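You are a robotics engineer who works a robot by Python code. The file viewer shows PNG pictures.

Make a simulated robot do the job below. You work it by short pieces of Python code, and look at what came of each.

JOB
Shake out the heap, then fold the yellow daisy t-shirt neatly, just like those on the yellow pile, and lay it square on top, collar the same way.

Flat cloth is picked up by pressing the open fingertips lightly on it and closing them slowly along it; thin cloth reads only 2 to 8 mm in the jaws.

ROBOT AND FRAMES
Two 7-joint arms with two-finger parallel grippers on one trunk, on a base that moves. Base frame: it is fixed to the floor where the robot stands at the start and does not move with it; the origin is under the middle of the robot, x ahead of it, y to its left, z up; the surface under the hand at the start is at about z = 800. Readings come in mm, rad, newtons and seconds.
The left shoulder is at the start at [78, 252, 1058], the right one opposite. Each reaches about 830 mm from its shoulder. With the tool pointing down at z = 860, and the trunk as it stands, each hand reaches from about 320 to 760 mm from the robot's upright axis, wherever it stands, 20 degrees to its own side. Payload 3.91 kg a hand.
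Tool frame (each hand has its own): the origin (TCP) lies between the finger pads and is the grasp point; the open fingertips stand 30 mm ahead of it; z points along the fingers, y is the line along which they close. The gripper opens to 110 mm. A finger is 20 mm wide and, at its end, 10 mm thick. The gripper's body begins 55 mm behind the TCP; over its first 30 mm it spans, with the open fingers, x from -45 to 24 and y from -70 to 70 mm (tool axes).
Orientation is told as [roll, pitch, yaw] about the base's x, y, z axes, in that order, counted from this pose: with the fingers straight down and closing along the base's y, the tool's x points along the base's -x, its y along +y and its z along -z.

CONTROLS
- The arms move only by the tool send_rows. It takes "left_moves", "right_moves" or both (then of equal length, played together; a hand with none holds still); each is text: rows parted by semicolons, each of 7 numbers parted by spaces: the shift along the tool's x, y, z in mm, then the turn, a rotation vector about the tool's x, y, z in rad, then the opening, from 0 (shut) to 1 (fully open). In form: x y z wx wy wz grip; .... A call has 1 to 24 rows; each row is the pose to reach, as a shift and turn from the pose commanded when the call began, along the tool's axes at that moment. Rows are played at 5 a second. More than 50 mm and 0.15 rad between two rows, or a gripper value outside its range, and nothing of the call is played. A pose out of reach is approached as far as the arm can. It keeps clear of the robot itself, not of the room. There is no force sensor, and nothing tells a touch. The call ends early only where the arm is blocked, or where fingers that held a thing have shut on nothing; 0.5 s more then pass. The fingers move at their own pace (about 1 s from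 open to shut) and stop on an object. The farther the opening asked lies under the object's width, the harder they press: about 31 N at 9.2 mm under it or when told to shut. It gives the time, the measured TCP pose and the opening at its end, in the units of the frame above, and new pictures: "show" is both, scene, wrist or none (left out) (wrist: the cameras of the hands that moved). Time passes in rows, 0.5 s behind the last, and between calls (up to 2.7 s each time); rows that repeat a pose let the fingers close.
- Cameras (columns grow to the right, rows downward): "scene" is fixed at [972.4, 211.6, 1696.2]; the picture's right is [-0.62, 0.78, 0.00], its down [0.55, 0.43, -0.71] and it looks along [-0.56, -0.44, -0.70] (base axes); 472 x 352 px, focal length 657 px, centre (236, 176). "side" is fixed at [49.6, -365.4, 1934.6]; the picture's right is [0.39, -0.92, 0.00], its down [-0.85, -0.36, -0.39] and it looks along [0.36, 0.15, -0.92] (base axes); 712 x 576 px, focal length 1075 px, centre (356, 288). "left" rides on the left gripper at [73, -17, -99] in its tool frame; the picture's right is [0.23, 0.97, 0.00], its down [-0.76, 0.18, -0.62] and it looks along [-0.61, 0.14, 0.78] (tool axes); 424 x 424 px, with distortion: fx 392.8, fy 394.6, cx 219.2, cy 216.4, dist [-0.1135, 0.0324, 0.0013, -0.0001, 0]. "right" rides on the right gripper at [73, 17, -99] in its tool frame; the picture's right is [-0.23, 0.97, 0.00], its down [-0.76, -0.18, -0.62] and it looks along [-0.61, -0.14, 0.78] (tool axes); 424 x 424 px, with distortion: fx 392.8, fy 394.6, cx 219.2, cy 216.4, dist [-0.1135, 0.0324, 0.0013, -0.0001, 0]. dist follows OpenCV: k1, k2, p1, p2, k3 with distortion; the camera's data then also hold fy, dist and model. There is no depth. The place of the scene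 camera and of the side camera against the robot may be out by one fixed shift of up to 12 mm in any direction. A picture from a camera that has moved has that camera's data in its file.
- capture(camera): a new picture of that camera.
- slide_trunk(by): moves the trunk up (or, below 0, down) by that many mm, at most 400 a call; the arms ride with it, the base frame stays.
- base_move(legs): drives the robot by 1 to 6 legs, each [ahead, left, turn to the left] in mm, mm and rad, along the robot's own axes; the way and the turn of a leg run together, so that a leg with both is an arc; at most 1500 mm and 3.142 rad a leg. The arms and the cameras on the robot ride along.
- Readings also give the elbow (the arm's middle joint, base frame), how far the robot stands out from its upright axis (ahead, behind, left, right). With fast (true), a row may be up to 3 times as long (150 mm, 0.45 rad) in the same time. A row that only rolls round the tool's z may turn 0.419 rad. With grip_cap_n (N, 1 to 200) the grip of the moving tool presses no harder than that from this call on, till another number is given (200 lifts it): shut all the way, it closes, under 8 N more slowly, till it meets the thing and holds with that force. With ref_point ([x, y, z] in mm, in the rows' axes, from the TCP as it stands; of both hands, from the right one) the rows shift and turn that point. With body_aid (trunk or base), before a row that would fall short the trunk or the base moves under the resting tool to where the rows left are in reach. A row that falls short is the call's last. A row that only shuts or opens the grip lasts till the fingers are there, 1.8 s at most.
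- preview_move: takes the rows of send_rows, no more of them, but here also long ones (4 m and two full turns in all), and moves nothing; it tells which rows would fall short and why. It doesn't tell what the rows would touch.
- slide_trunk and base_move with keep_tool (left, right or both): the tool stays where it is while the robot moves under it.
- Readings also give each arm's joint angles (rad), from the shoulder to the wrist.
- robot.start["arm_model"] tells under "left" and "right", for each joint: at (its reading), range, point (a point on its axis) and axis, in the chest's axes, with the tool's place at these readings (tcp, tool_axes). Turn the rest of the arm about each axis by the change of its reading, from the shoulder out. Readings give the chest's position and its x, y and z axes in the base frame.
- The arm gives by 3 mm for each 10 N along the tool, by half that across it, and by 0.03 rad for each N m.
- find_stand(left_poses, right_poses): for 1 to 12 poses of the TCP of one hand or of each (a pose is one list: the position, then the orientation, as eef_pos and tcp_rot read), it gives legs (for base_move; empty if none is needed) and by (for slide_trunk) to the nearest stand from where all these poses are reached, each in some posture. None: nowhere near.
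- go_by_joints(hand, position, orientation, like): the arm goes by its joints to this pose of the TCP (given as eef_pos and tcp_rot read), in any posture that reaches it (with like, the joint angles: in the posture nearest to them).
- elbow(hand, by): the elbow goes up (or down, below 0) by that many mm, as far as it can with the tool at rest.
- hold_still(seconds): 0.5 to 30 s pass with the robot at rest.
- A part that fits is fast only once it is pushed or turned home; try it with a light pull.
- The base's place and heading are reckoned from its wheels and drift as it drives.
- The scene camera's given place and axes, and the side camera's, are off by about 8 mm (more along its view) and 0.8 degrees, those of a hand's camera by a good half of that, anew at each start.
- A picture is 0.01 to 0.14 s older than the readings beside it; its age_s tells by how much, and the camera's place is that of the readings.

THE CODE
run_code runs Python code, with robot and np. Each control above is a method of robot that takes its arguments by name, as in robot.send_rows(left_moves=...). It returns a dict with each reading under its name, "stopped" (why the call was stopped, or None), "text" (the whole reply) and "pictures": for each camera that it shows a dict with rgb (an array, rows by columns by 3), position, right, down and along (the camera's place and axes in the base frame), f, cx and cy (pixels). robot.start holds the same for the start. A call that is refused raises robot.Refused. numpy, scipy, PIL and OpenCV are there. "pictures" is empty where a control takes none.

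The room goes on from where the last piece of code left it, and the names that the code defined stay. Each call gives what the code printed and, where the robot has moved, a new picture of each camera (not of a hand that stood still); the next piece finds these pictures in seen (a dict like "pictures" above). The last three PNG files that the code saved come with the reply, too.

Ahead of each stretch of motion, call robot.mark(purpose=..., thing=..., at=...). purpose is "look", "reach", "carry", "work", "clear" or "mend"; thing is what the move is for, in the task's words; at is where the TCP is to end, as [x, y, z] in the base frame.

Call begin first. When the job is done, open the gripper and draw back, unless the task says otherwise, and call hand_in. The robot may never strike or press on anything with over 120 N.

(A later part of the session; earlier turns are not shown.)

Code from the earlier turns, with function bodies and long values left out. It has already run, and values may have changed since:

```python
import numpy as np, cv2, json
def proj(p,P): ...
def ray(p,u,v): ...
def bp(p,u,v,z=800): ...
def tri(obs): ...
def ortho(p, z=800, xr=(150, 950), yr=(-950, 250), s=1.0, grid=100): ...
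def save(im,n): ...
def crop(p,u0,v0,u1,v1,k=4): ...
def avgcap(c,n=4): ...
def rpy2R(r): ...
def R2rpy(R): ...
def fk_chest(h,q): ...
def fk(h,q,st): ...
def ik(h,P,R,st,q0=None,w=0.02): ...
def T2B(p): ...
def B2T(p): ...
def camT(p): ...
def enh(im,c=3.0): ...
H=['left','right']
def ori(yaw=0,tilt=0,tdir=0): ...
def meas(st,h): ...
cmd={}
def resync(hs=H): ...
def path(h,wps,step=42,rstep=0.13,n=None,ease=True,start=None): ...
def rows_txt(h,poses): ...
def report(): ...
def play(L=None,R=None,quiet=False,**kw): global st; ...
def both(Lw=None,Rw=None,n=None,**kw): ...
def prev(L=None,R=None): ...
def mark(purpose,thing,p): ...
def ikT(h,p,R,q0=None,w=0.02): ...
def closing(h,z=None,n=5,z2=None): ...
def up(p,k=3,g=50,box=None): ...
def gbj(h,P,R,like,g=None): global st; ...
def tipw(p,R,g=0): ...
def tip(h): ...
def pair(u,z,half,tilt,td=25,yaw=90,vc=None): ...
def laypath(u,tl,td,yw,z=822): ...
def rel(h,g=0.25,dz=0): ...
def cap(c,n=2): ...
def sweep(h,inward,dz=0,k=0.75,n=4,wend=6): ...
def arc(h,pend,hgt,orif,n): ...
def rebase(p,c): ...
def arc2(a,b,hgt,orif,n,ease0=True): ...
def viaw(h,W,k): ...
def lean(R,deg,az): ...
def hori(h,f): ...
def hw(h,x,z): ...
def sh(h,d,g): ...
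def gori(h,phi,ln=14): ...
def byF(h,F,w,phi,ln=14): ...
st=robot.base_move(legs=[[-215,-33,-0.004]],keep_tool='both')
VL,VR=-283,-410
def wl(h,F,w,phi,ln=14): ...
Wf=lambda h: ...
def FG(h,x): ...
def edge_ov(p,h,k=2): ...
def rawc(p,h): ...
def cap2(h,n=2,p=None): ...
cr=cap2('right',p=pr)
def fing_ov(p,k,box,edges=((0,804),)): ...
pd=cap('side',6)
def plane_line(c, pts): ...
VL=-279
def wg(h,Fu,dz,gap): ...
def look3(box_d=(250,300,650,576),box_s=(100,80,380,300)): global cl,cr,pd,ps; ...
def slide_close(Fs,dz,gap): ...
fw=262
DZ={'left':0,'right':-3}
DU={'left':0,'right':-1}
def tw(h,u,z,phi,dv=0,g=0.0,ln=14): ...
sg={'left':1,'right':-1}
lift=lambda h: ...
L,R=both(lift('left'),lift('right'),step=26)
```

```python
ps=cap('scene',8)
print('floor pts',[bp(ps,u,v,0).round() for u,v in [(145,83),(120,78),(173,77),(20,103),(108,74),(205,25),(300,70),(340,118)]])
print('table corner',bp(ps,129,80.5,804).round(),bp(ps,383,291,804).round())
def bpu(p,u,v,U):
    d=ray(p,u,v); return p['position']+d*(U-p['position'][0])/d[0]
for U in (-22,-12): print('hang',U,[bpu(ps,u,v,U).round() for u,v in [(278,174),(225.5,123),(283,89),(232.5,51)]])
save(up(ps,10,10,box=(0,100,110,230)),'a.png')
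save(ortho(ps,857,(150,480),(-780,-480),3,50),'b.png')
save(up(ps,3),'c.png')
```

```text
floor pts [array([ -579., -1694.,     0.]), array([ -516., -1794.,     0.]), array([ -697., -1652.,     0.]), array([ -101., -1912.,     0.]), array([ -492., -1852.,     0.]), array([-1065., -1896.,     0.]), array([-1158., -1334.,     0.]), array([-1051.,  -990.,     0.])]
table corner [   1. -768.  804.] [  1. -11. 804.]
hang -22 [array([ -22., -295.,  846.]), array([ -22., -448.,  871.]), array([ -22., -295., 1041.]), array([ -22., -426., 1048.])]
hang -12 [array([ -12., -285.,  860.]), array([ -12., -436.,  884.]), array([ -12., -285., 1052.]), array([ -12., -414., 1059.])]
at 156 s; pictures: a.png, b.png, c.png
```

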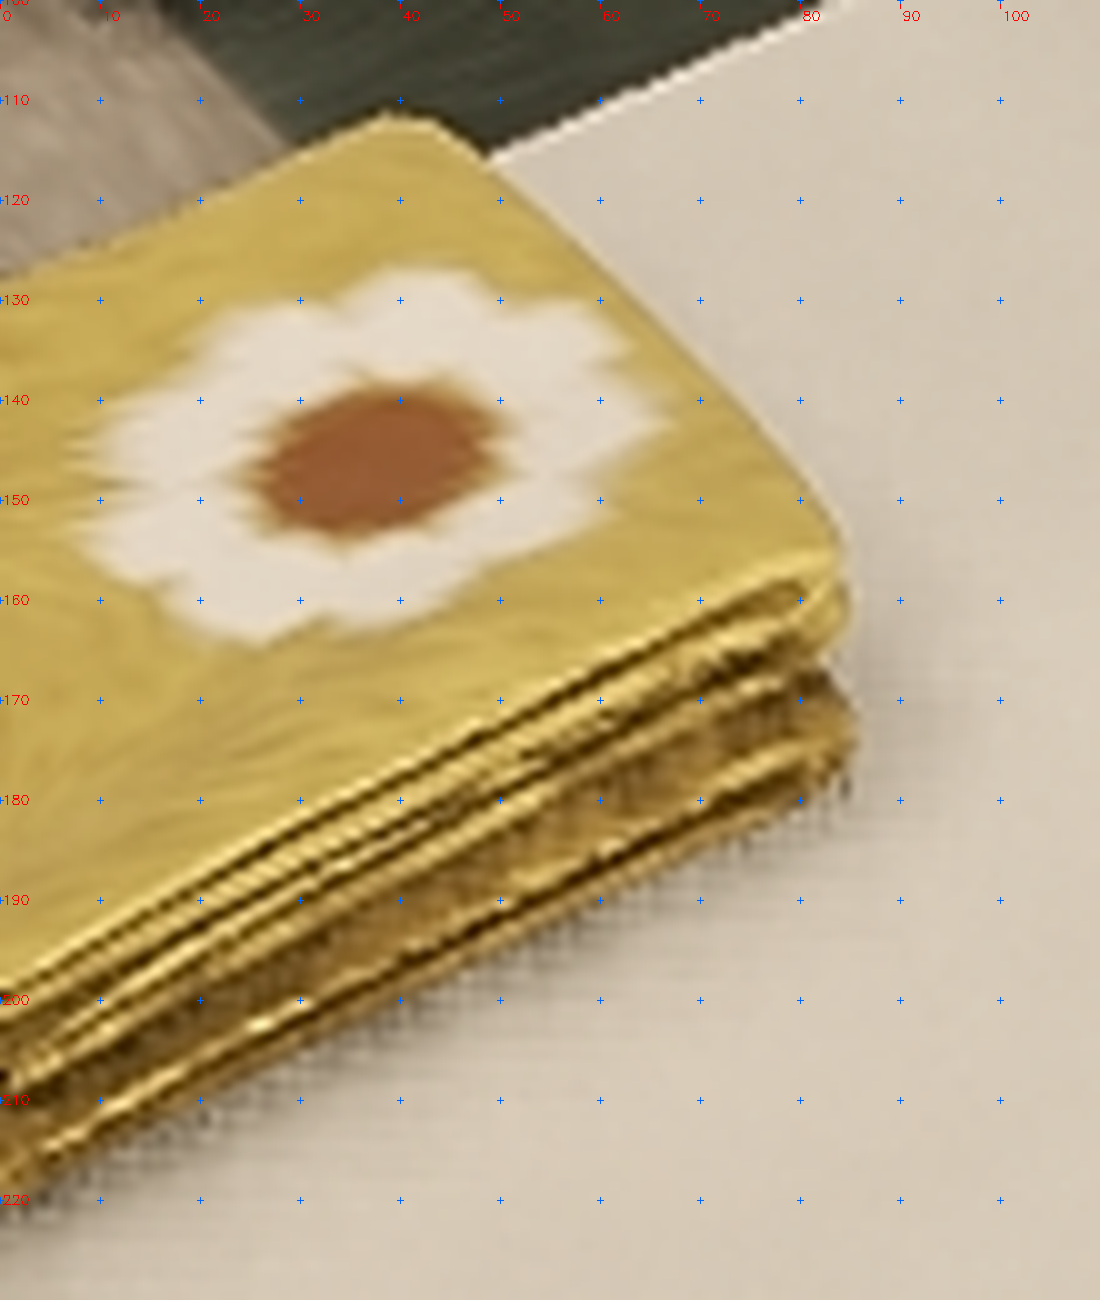

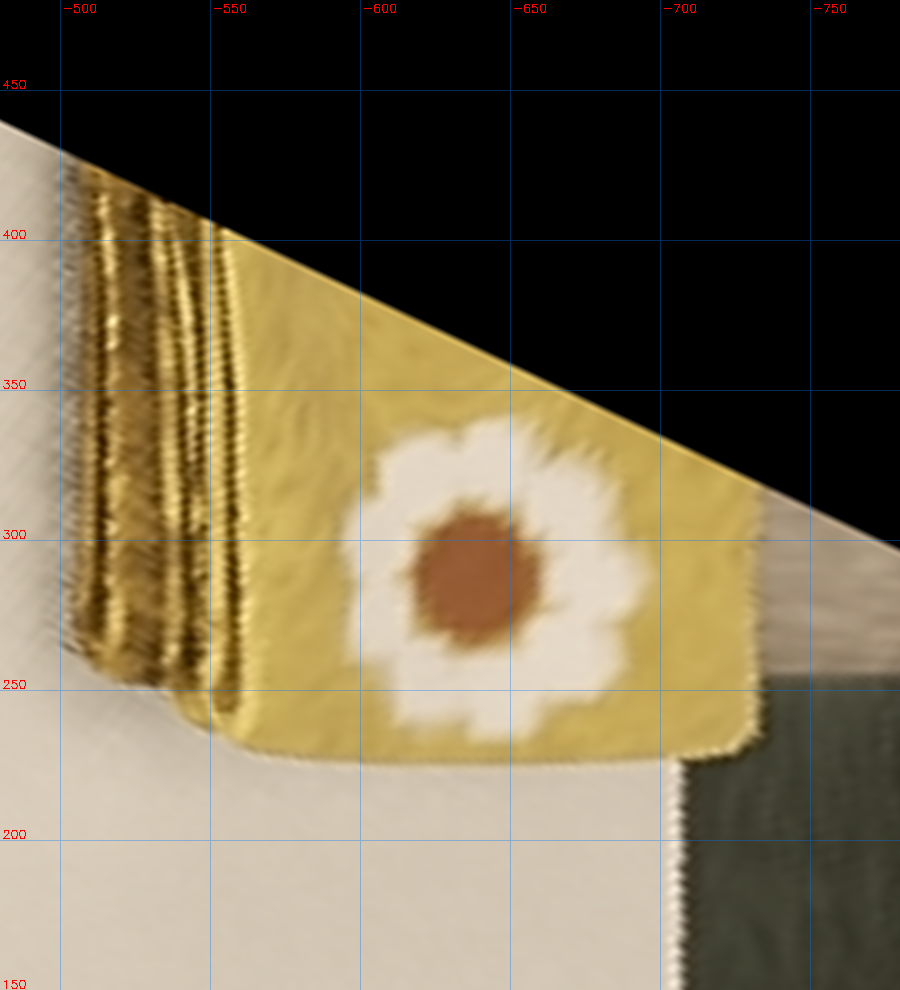

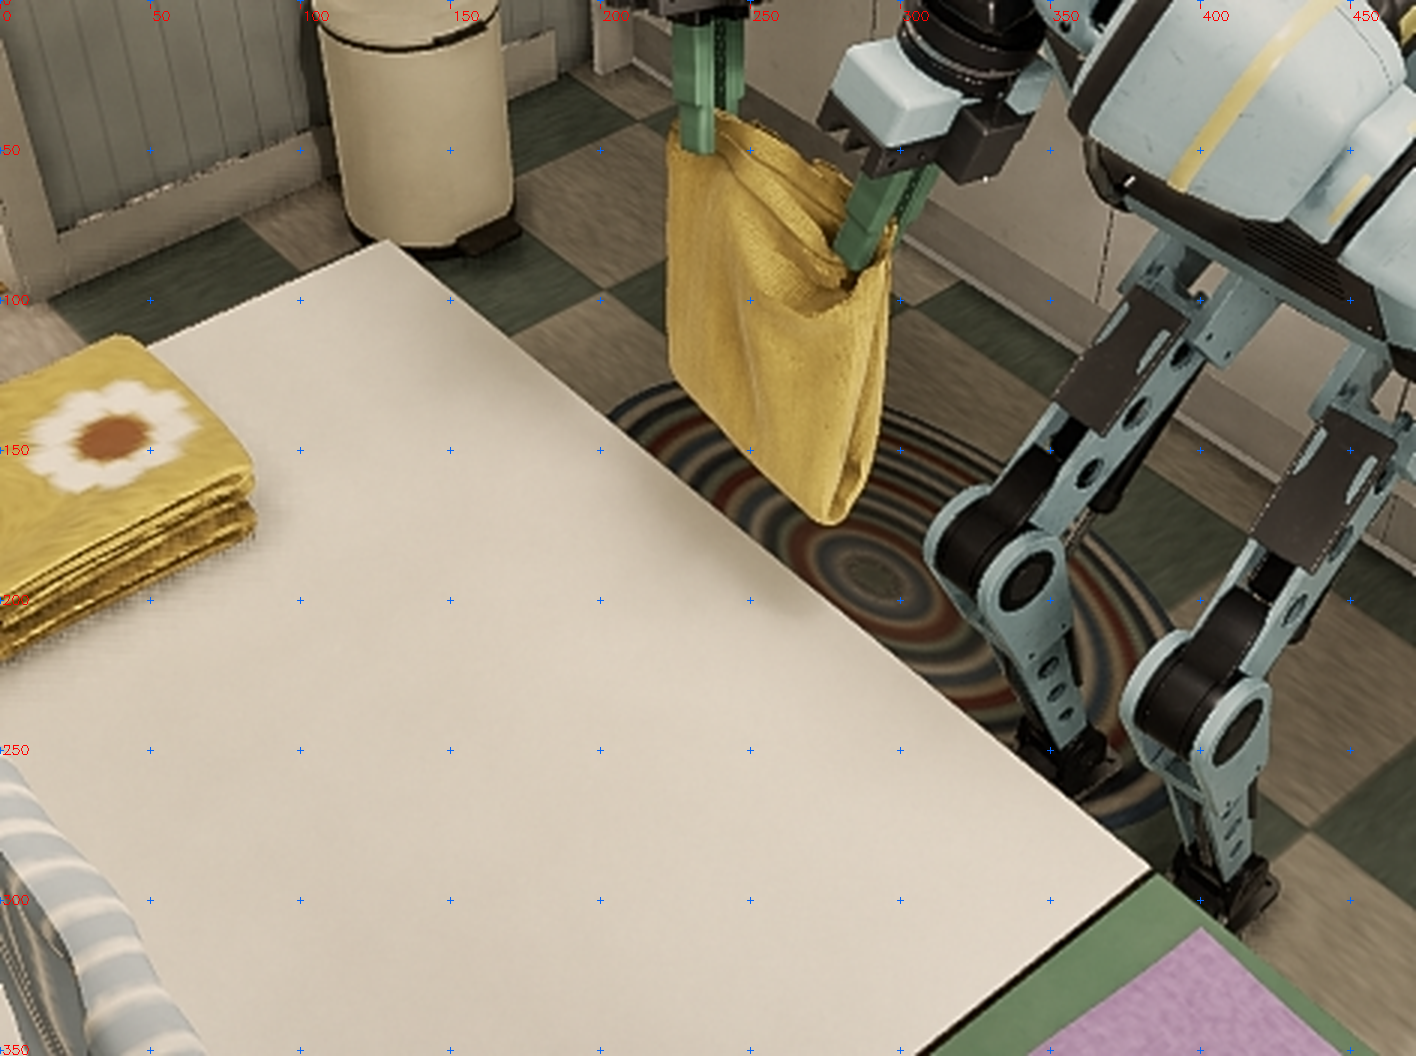

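```python
def bpv(p,u,v,V):
    d=ray(p,u,v); return p['position']+d*(V-p['position'][1])/d[1]
print('feet',bp(ps,408,300,30).round(),bp(ps,353,256,30).round())
for V in (-150,-180,-210): print(V,'left knee hub',bpv(ps,412,239,V).round(),'front',bpv(ps,399,243,V).round())
for V in (-380,-410,-440): print(V,'right knee hub',bpv(ps,342,192,V).round(),'front',bpv(ps,328,196,V).round())
print(st['stands out'] if 'stands out' in st else None, st['robot x, y, heading'])
```

```text
feet [-548. -231.   30.] [-546. -455.   30.]
-150 left knee hub [-310. -150.  572.] front [-259. -150.  597.]
-180 left knee hub [-368. -180.  501.] front [-313. -180.  528.]
-210 left knee hub [-425. -210.  430.] front [-368. -210.  459.]
-380 right knee hub [-335. -380.  524.] front [-283. -380.  545.]
-410 right knee hub [-375. -410.  474.] front [-321. -410.  496.]
-440 right knee hub [-415. -440.  424.] front [-358. -440.  446.]
[540.0, 310.0, 460.0, 460.0] [-267.3, -229.7, -0.2]
at 156 s; pictures: none, as the robot has not moved
```

```python
print([bp(pd,u,v,0).round() for u,v in [(253,514),(262,505),(217,491)]])
print(bp(cr,299,134,0).round(), bp(cr,299,134,20).round())
```

```text
[array([ 25., -59.,   0.]), array([ 47., -62.,   0.]), array([21., 20.,  0.])]
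[ 38. 529.   0.] [ 36. 511.  20.]
at 156 s; pictures: none, as the robot has not moved
```

```python
mark('carry','folded daisy t-shirt to the yellow pile',(cmd['left'][0]+cmd['right'][0])/2+[258,-296,0])
st=robot.base_move(legs=[[257,-297,-0.003]])
print(st['stopped'],st['robot x, y, heading']); resync(); report()
print([tip(h).round(1) for h in H])
look3(box_d=(400,250,712,576),box_s=(0,0,280,240))
```

```text
None [-80.2, -575.3, -0.206]
left at [ 219.5 -572.5 1084.7] err [0. 0. 0.] [0. 0. 0.] grip 7.9 elbow [  97. -256. 1145.] q [ 2.4   0.52 -1.26  1.79 -1.39  1.66 -0.27]
right at [ 217.5 -721.5 1081.7] err [0. 0. 0.] [0. 0. 0.] grip 7.7 elbow [   99. -1038.  1133.] q [ 2.35  0.51 -1.21  1.8   1.72 -1.69 -0.25]
t 159.7 chest [-212. -646. 1070.] stopped None
[array([ 225.7, -579.8, 1056.2]), array([ 223.6, -714.3, 1053.2])]
at 160 s; pictures: scene, right, left, side, a.png, b.png, c.png
```

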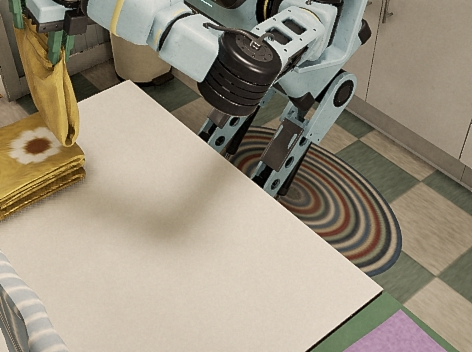

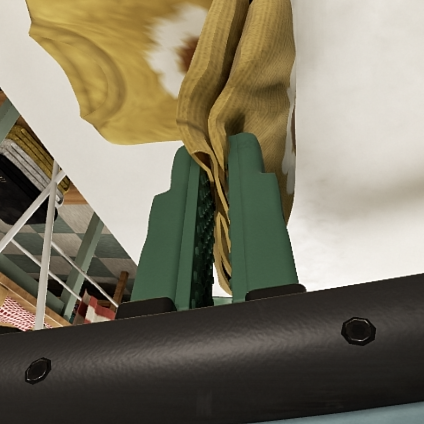

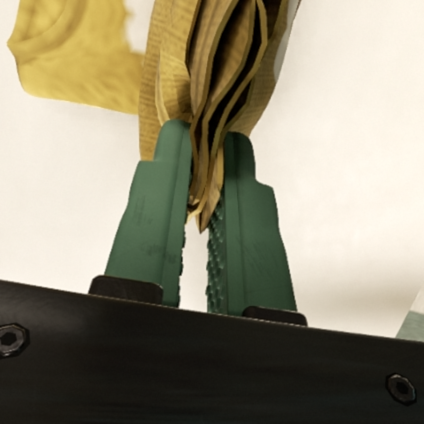

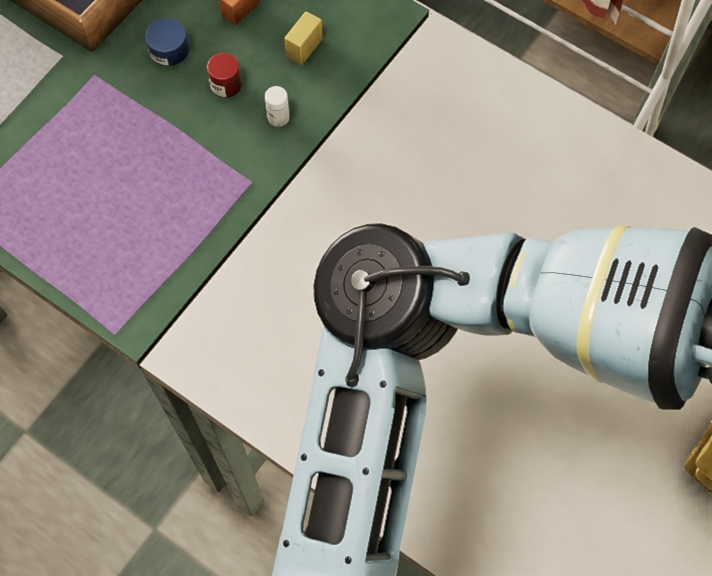

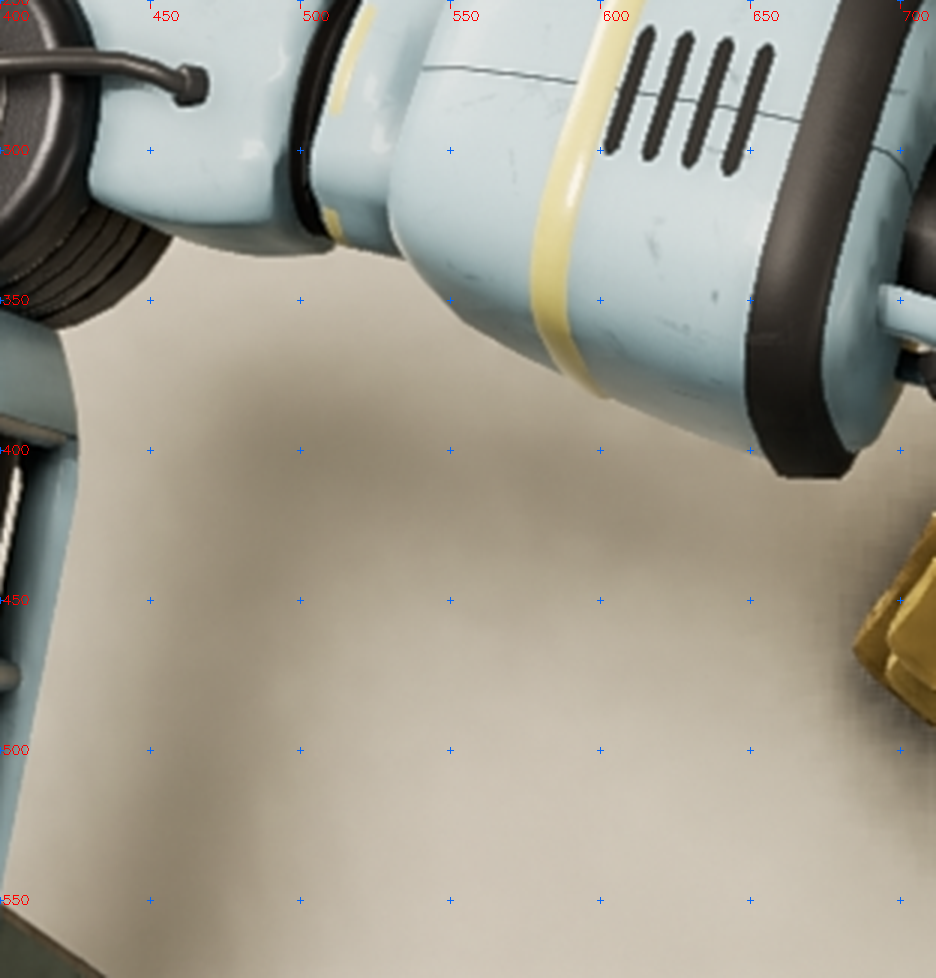

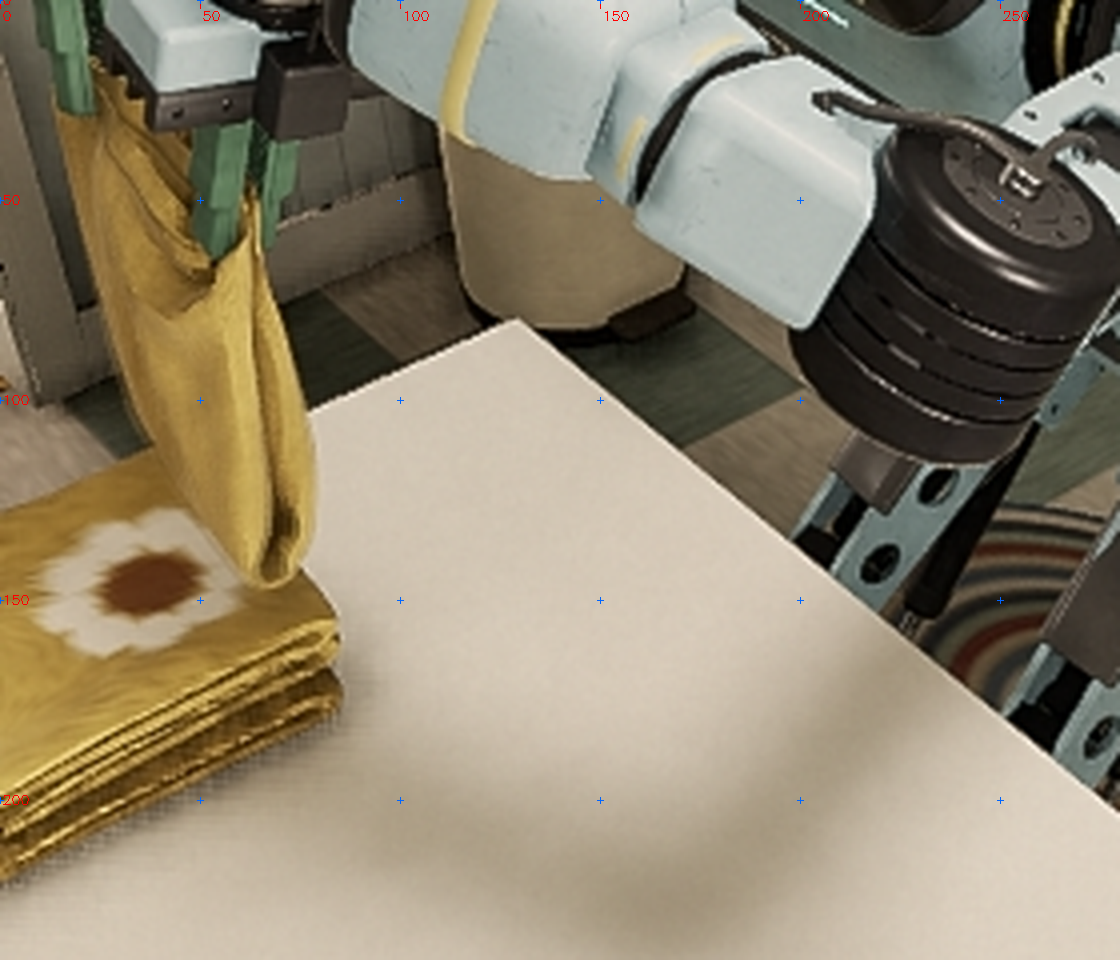

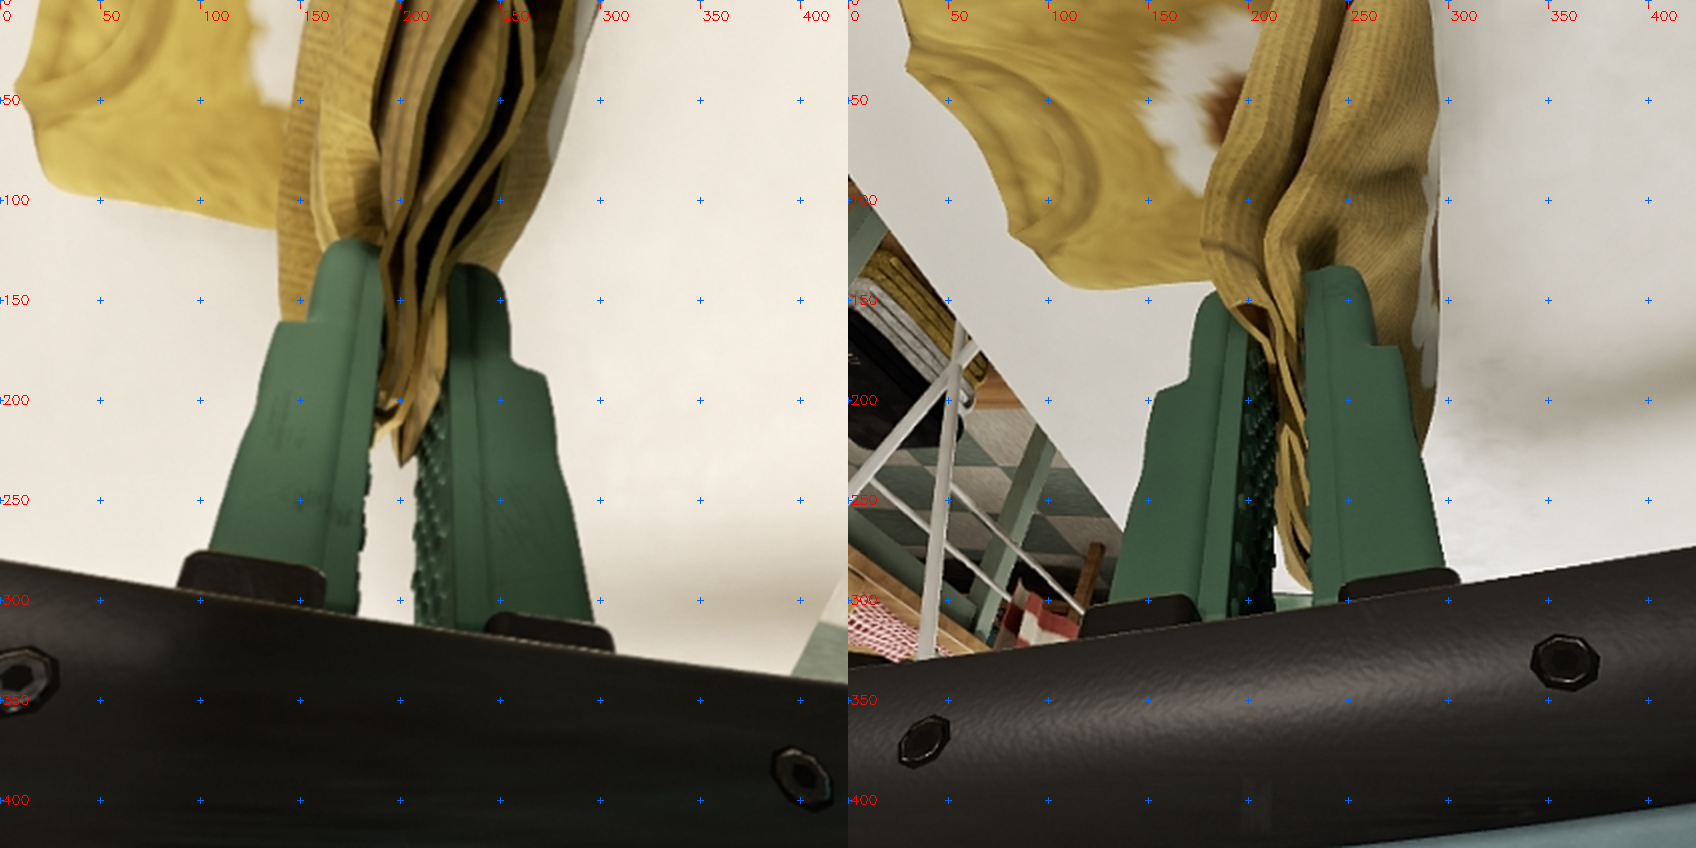

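```python
ps=cap('scene',8); cl=cap2('left',3); cr=cap2('right',3)
print('neckL tri',tri([(cl,7,42),(cr,80,116)]))
for z in (852,858):
    print(z,'R',[bp(cr,u,v,z).round(1) for u,v in [(29,33),(80,116),(113,143),(130,144),(180,140),(195,60)]])
    print(z,'L',[bp(cl,u,v,z).round(1) for u,v in [(7,42),(25,93),(80,102),(137,114)]])
for z in (1052,1056): print('scene tips',z,bp(ps,54,65,z).round(1),bp(ps,20,28.5,z-3).round(1))
print('model far tips',[ (tip(h)-cmd[h][1][:,1]*12).round(1) for h in H])
for V in (-545,-555,-565): print('roll L',bpv(ps,69,147,V).round(),bpv(ps,71,134,V).round())
for V in (-725,-735): print('roll R',bpv(ps,35,105,V).round())
save(np.hstack([ortho(cl,856,(180,480),(-780,-480),2.5,50),ortho(cr,856,(180,480),(-780,-480),2.5,50)]),'a.png')
save(fing_ov(ps,6,(0,0,140,190)),'b.png')
```

```text
neckL tri (array([ 460.76121059, -576.11878346,  832.87495506]), [array([3.3, 1. ]), array([-2.5,  0.8])])
852 R [array([ 441.2, -688.8,  852. ]), array([ 440.6, -591.3,  852. ]), array([ 420.1, -549.4,  852. ]), array([ 399.9, -546. ,  852. ]), array([ 339.5, -546.7,  852. ]), array([ 296.7, -638.5,  852. ])]
852 L [array([ 450.5, -578.5,  852. ]), array([ 429.7, -537.3,  852. ]), array([ 374.4, -541.1,  852. ]), array([ 320.1, -542.8,  852. ])]
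858 R [array([ 436.1, -691.4,  858. ]), array([ 435.5, -595.8,  858. ]), array([ 415.4, -554.8,  858. ]), array([ 395.6, -551.4,  858. ]), array([ 336.5, -552.1,  858. ]), array([ 294.5, -642. ,  858. ])]
858 L [array([ 446.1, -579.2,  858. ]), array([ 425.8, -538.7,  858. ]), array([ 371.4, -542.4,  858. ]), array([ 318.1, -544.1,  858. ])]
scene tips 1052 [ 240.  -583.1 1052. ] [ 229.6 -729.9 1049. ]
scene tips 1056 [ 242.2 -577.4 1056. ] [ 231.9 -723.4 1053. ]
model far tips [array([ 237.4, -579.9, 1058.8]), array([ 235.4, -714.3, 1055.8])]
roll L [ 263. -545.  905.] [ 253. -545.  931.]
roll L [ 259. -555.  896.] [ 249. -555.  922.]
roll L [ 255. -565.  887.] [ 245. -565.  913.]
roll R [ 242. -725.  881.]
roll R [ 238. -735.  873.]
at 160 s; pictures: a.png, b.png
```

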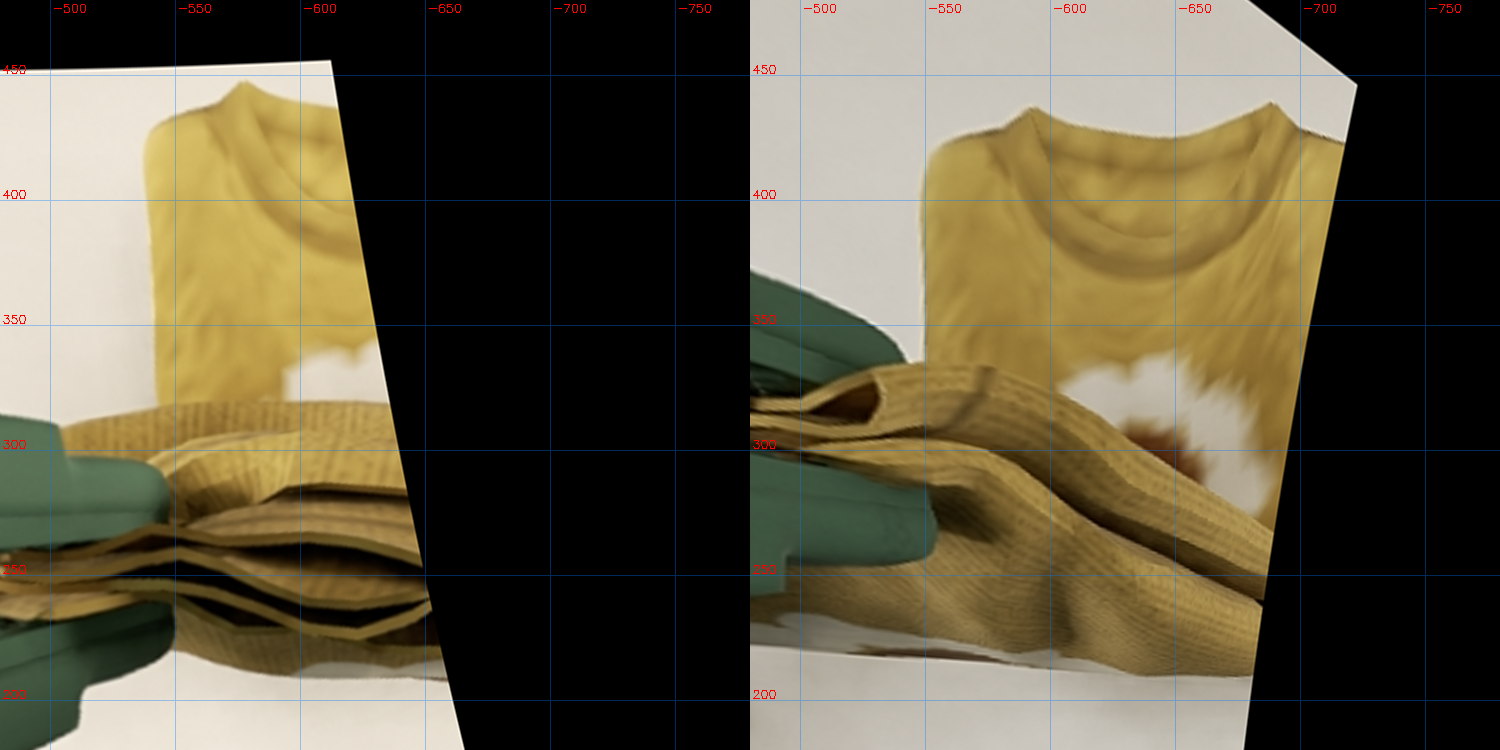

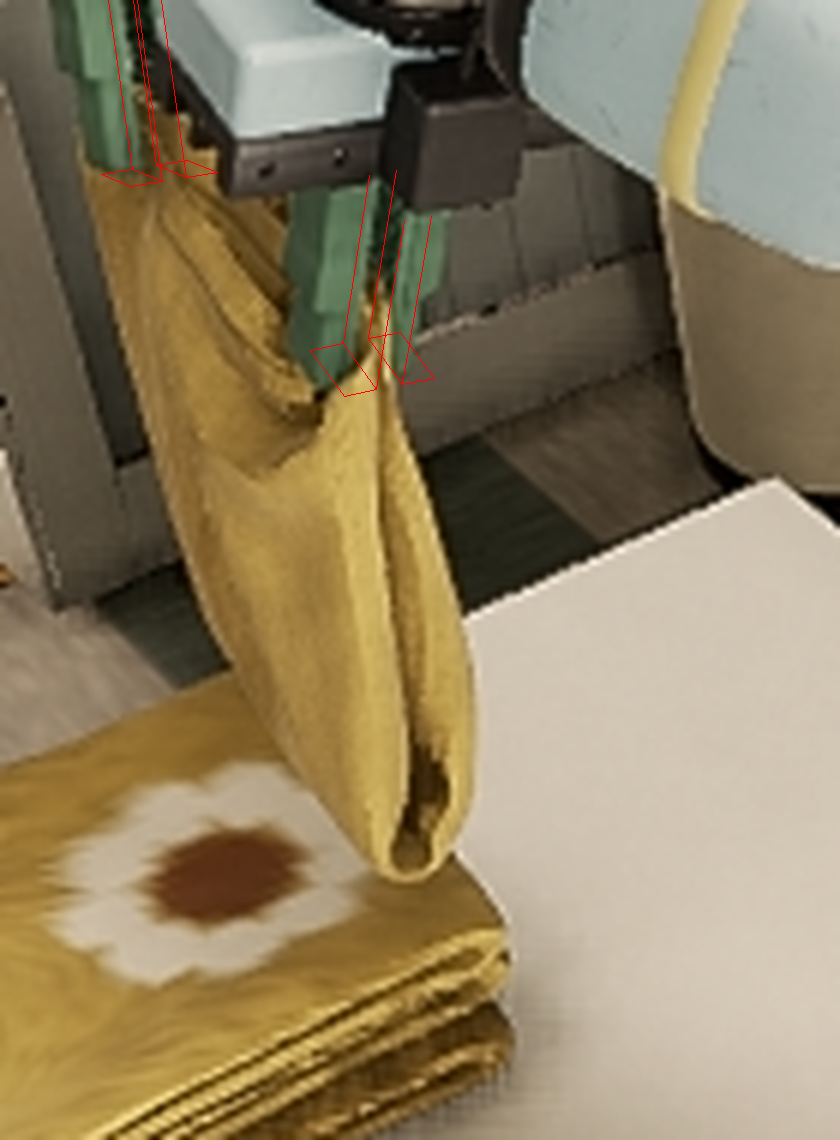

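```python
VP={'left':-579.8+5,'right':-714.3+5}
DU={'left':0,'right':0}; DZ={'left':0,'right':-4}
def tp(h,u,z,phi,g=0.0,dv=0,ln=14):
    return tipw([u+DU[h],VP[h]+dv,z+DZ[h]],gori(h,phi,ln),g)
Wp=lambda h:[tp(h,222,1046,3),tp(h,224,1028,-4)]
L,R=both(Wp('left'),Wp('right'),step=12,rstep=0.07)
print(len(L))
mark('carry','folded daisy t-shirt onto the yellow pile',L[-1][0])
play(L,R)
def look4():
    global ps,pd,cl,cr
    ps=cap('scene',6); pd=cap('side',3); cl=cap2('left'); cr=cap2('right')
    save(up(pd,5,25,box=(560,350,712,530)),'a.png'); save(up(ps,6,20,box=(0,20,140,230)),'b.png'); save(np.hstack([up(cl,2),up(cr,2)]),'c.png')
look4()
```

```text
6
left at [ 226.2 -568.2 1056.6] err [ 0.2 -0.6 -0.4] [-0.002 -0.001 -0.002] grip 7.9 elbow [ 109. -268. 1123.] q [ 2.32  0.48 -1.26  1.61 -1.23  1.74 -0.32]
right at [ 226.6 -717.7 1053. ] err [ 0.6 -1.1 -0. ] [-0.002 -0.002 -0.003] grip 7.7 elbow [  113. -1016.  1112.] q [ 2.28  0.44 -1.22  1.6   1.87 -1.77 -0.3 ]
t 162.0 chest [-212. -647. 1069.] stopped None
at 169 s; pictures: scene, right, left, side, a.png, b.png, c.png
```

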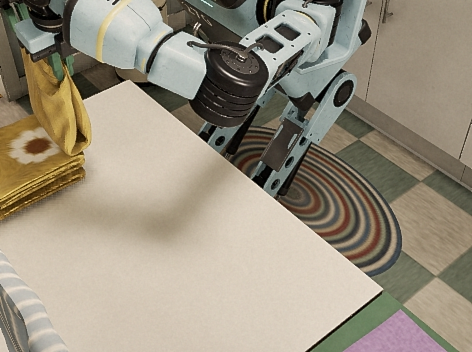

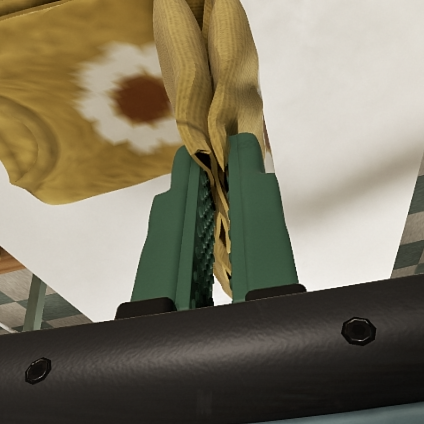

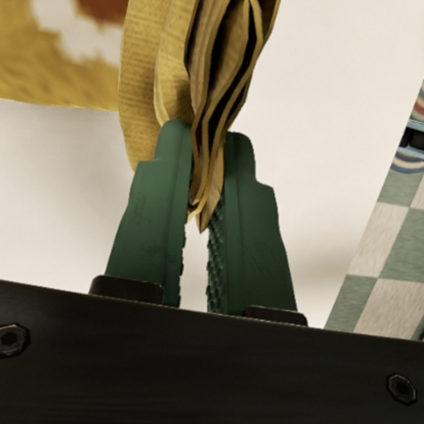

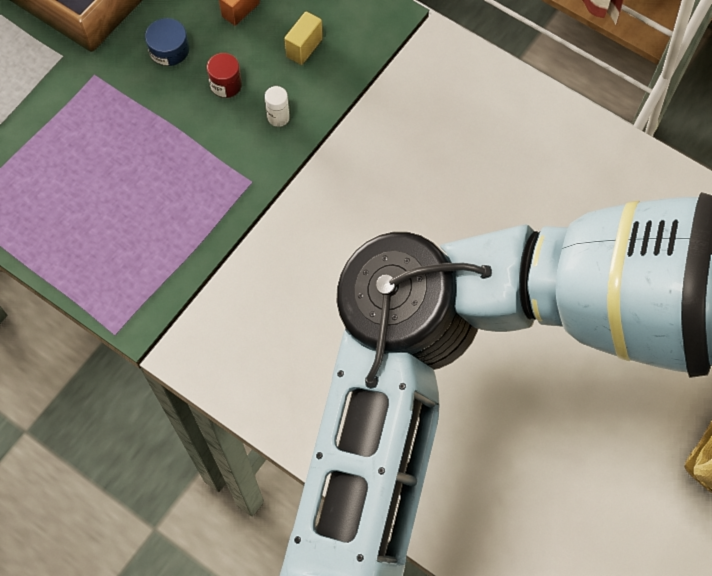

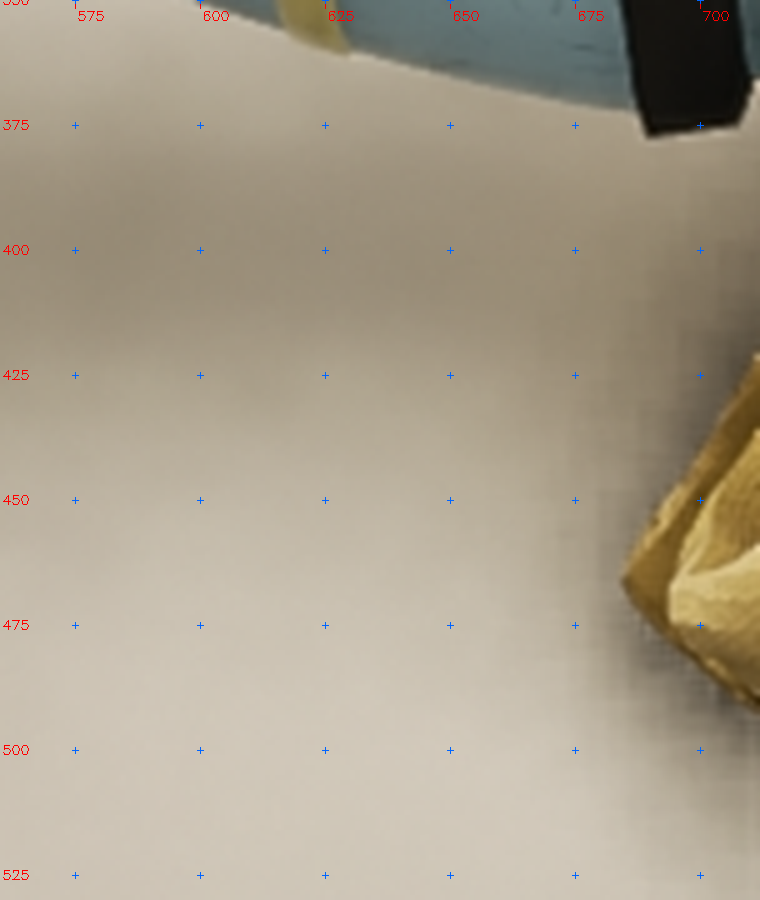

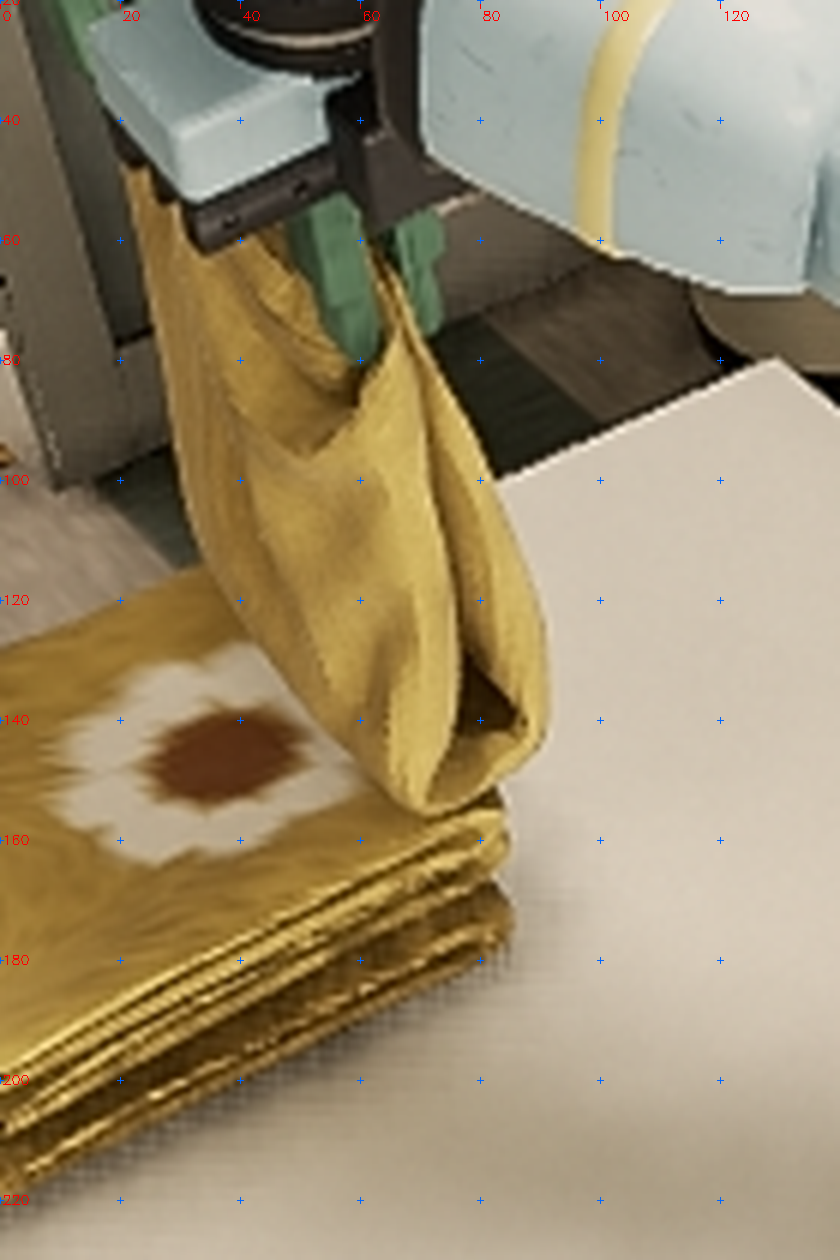

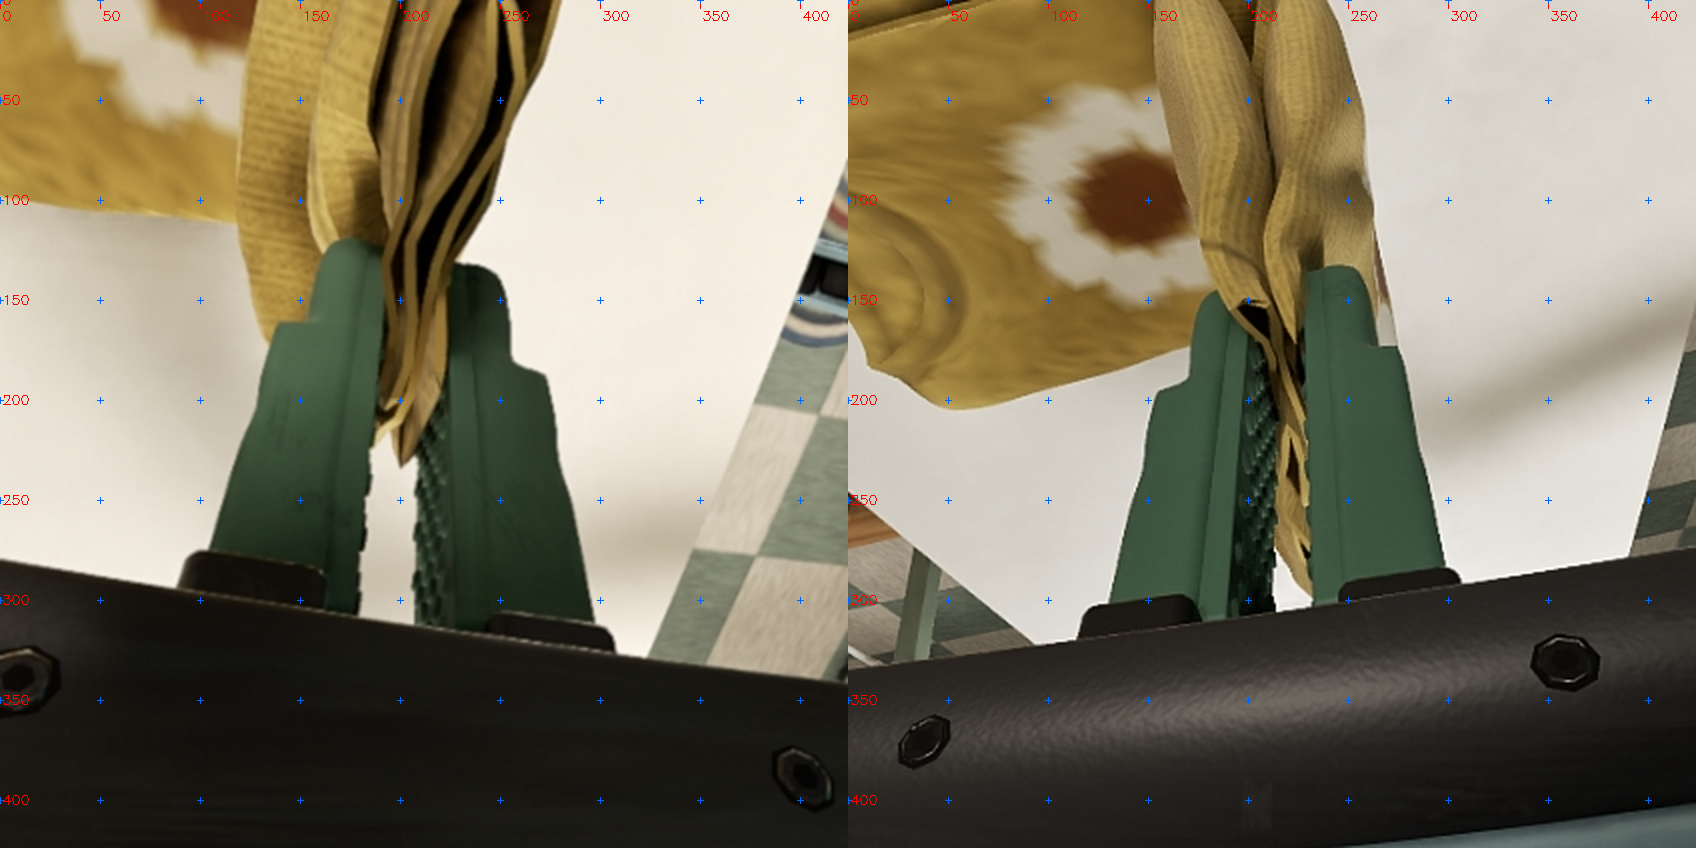

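```python
for V in (-553,-560):
    print(V,'apex',bpv(ps,72,155.5,V).round(),'bulge',bpv(ps,90.5,142,V).round(),'daisy side',bpv(ps,88,115,V).round(),'hem side',bpv(ps,67,147,V).round(),bpv(ps,72,125,V).round(),'pile top fold',bpv(ps,84.5,159,V).round(),bpv(ps,80,155.5,V).round())
for z in (857,870,885): print(z,'side',bp(pd,694,467,z).round(),bp(pd,694,475,z).round(),bp(pd,700,450,z).round())
# profile of the left edge, in the plane v=-556
us=np.arange(450,170,-0.25); zs=np.arange(1060,800,-0.25)
def prof(p,V=-556,ur=(170,460),zr=(795,1050),s=3):
    U,Z=np.meshgrid(np.arange(ur[1],ur[0],-1/s),np.arange(zr[1],zr[0],-1/s))
    uv=np.nan_to_num(proj(p,np.stack([U,np.full_like(U,V),Z],-1)),nan=-100).astype(np.float32)
    im=cv2.remap(np.ascontiguousarray(p['rgb']),uv[...,0]-0.5,uv[...,1]-0.5,cv2.INTER_CUBIC)
    for u in range(200,ur[1],25):
        c=int((ur[1]-u)*s); cv2.putText(im,str(u),(c+2,12),0,0.4,(255,0,0),1)
        for z in range(800,zr[1],25): cv2.drawMarker(im,(c,int((zr[1]-z)*s)),(0,100,255),cv2.MARKER_CROSS,7,1)
    for z in range(800,zr[1],25): cv2.putText(im,str(z),(2,int((zr[1]-z)*s)),0,0.4,(255,0,0),1)
    return im
save(prof(ps),'a.png')
```

```text
-553 apex [ 258. -553.  876.] bulge [ 217. -553.  885.] daisy side [ 211. -553.  947.] hem side [ 263. -553.  900.] [ 245. -553.  942.] pile top fold [ 235. -553.  853.] [ 243. -553.  867.]
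-560 apex [ 255. -560.  869.] bulge [ 214. -560.  879.] daisy side [ 208. -560.  941.] hem side [ 260. -560.  893.] [ 242. -560.  936.] pile top fold [ 232. -560.  847.] [ 240. -560.  860.]
857 side [ 229. -560.  857.] [ 221. -564.  857.] [ 248. -557.  857.]
870 side [ 224. -558.  870.] [ 216. -562.  870.] [ 243. -555.  870.]
885 side [ 218. -556.  885.] [ 211. -560.  885.] [ 237. -553.  885.]
at 169 s; pictures: a.png
```

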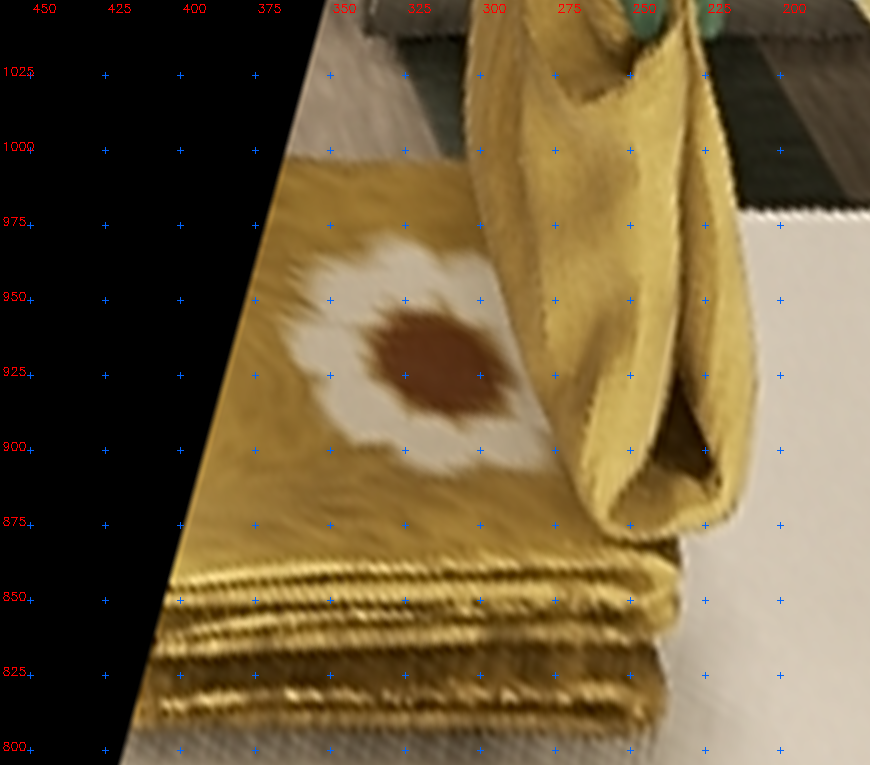

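```python
Wp=lambda h:[tp(h,210,1033,-3,dv=1),tp(h,201,1028,-2,dv=2),tp(h,203,1019,-2,dv=2)]
L,R=both(Wp('left'),Wp('right'),step=8,rstep=0.07)
Wq=lambda h:[tp(h,232,1015,-3,dv=2),tp(h,278,1001,-5,dv=2)]
L+=path('left',Wq('left'),n=5,start=L[-1]); R+=path('right',Wq('right'),n=5,start=R[-1])
print(len(L))
mark('carry','folded daisy t-shirt onto the yellow pile',L[-1][0])
play(L,R); look4(); save(prof(ps),'b.png')
```

```text
11
left at [ 280.8 -566.5 1029.8] err [ 0.2 -0.9 -0.2] [ 0.001  0.001 -0.004] grip 7.9 elbow [ 119. -291. 1109.] q [ 2.27  0.41 -1.3   1.39 -1.3   1.74 -0.49]
right at [ 280.6 -715.9 1025.3] err [ 0.1 -1.3 -0.7] [ 0.001 -0.001  0.001] grip 7.7 elbow [ 122. -992. 1100.] q [ 2.23  0.36 -1.26  1.38  1.8  -1.76 -0.48]
t 173.1 chest [-212. -647. 1070.] stopped None
at 181 s; pictures: scene, right, left, side, a.png, c.png, b.png
```

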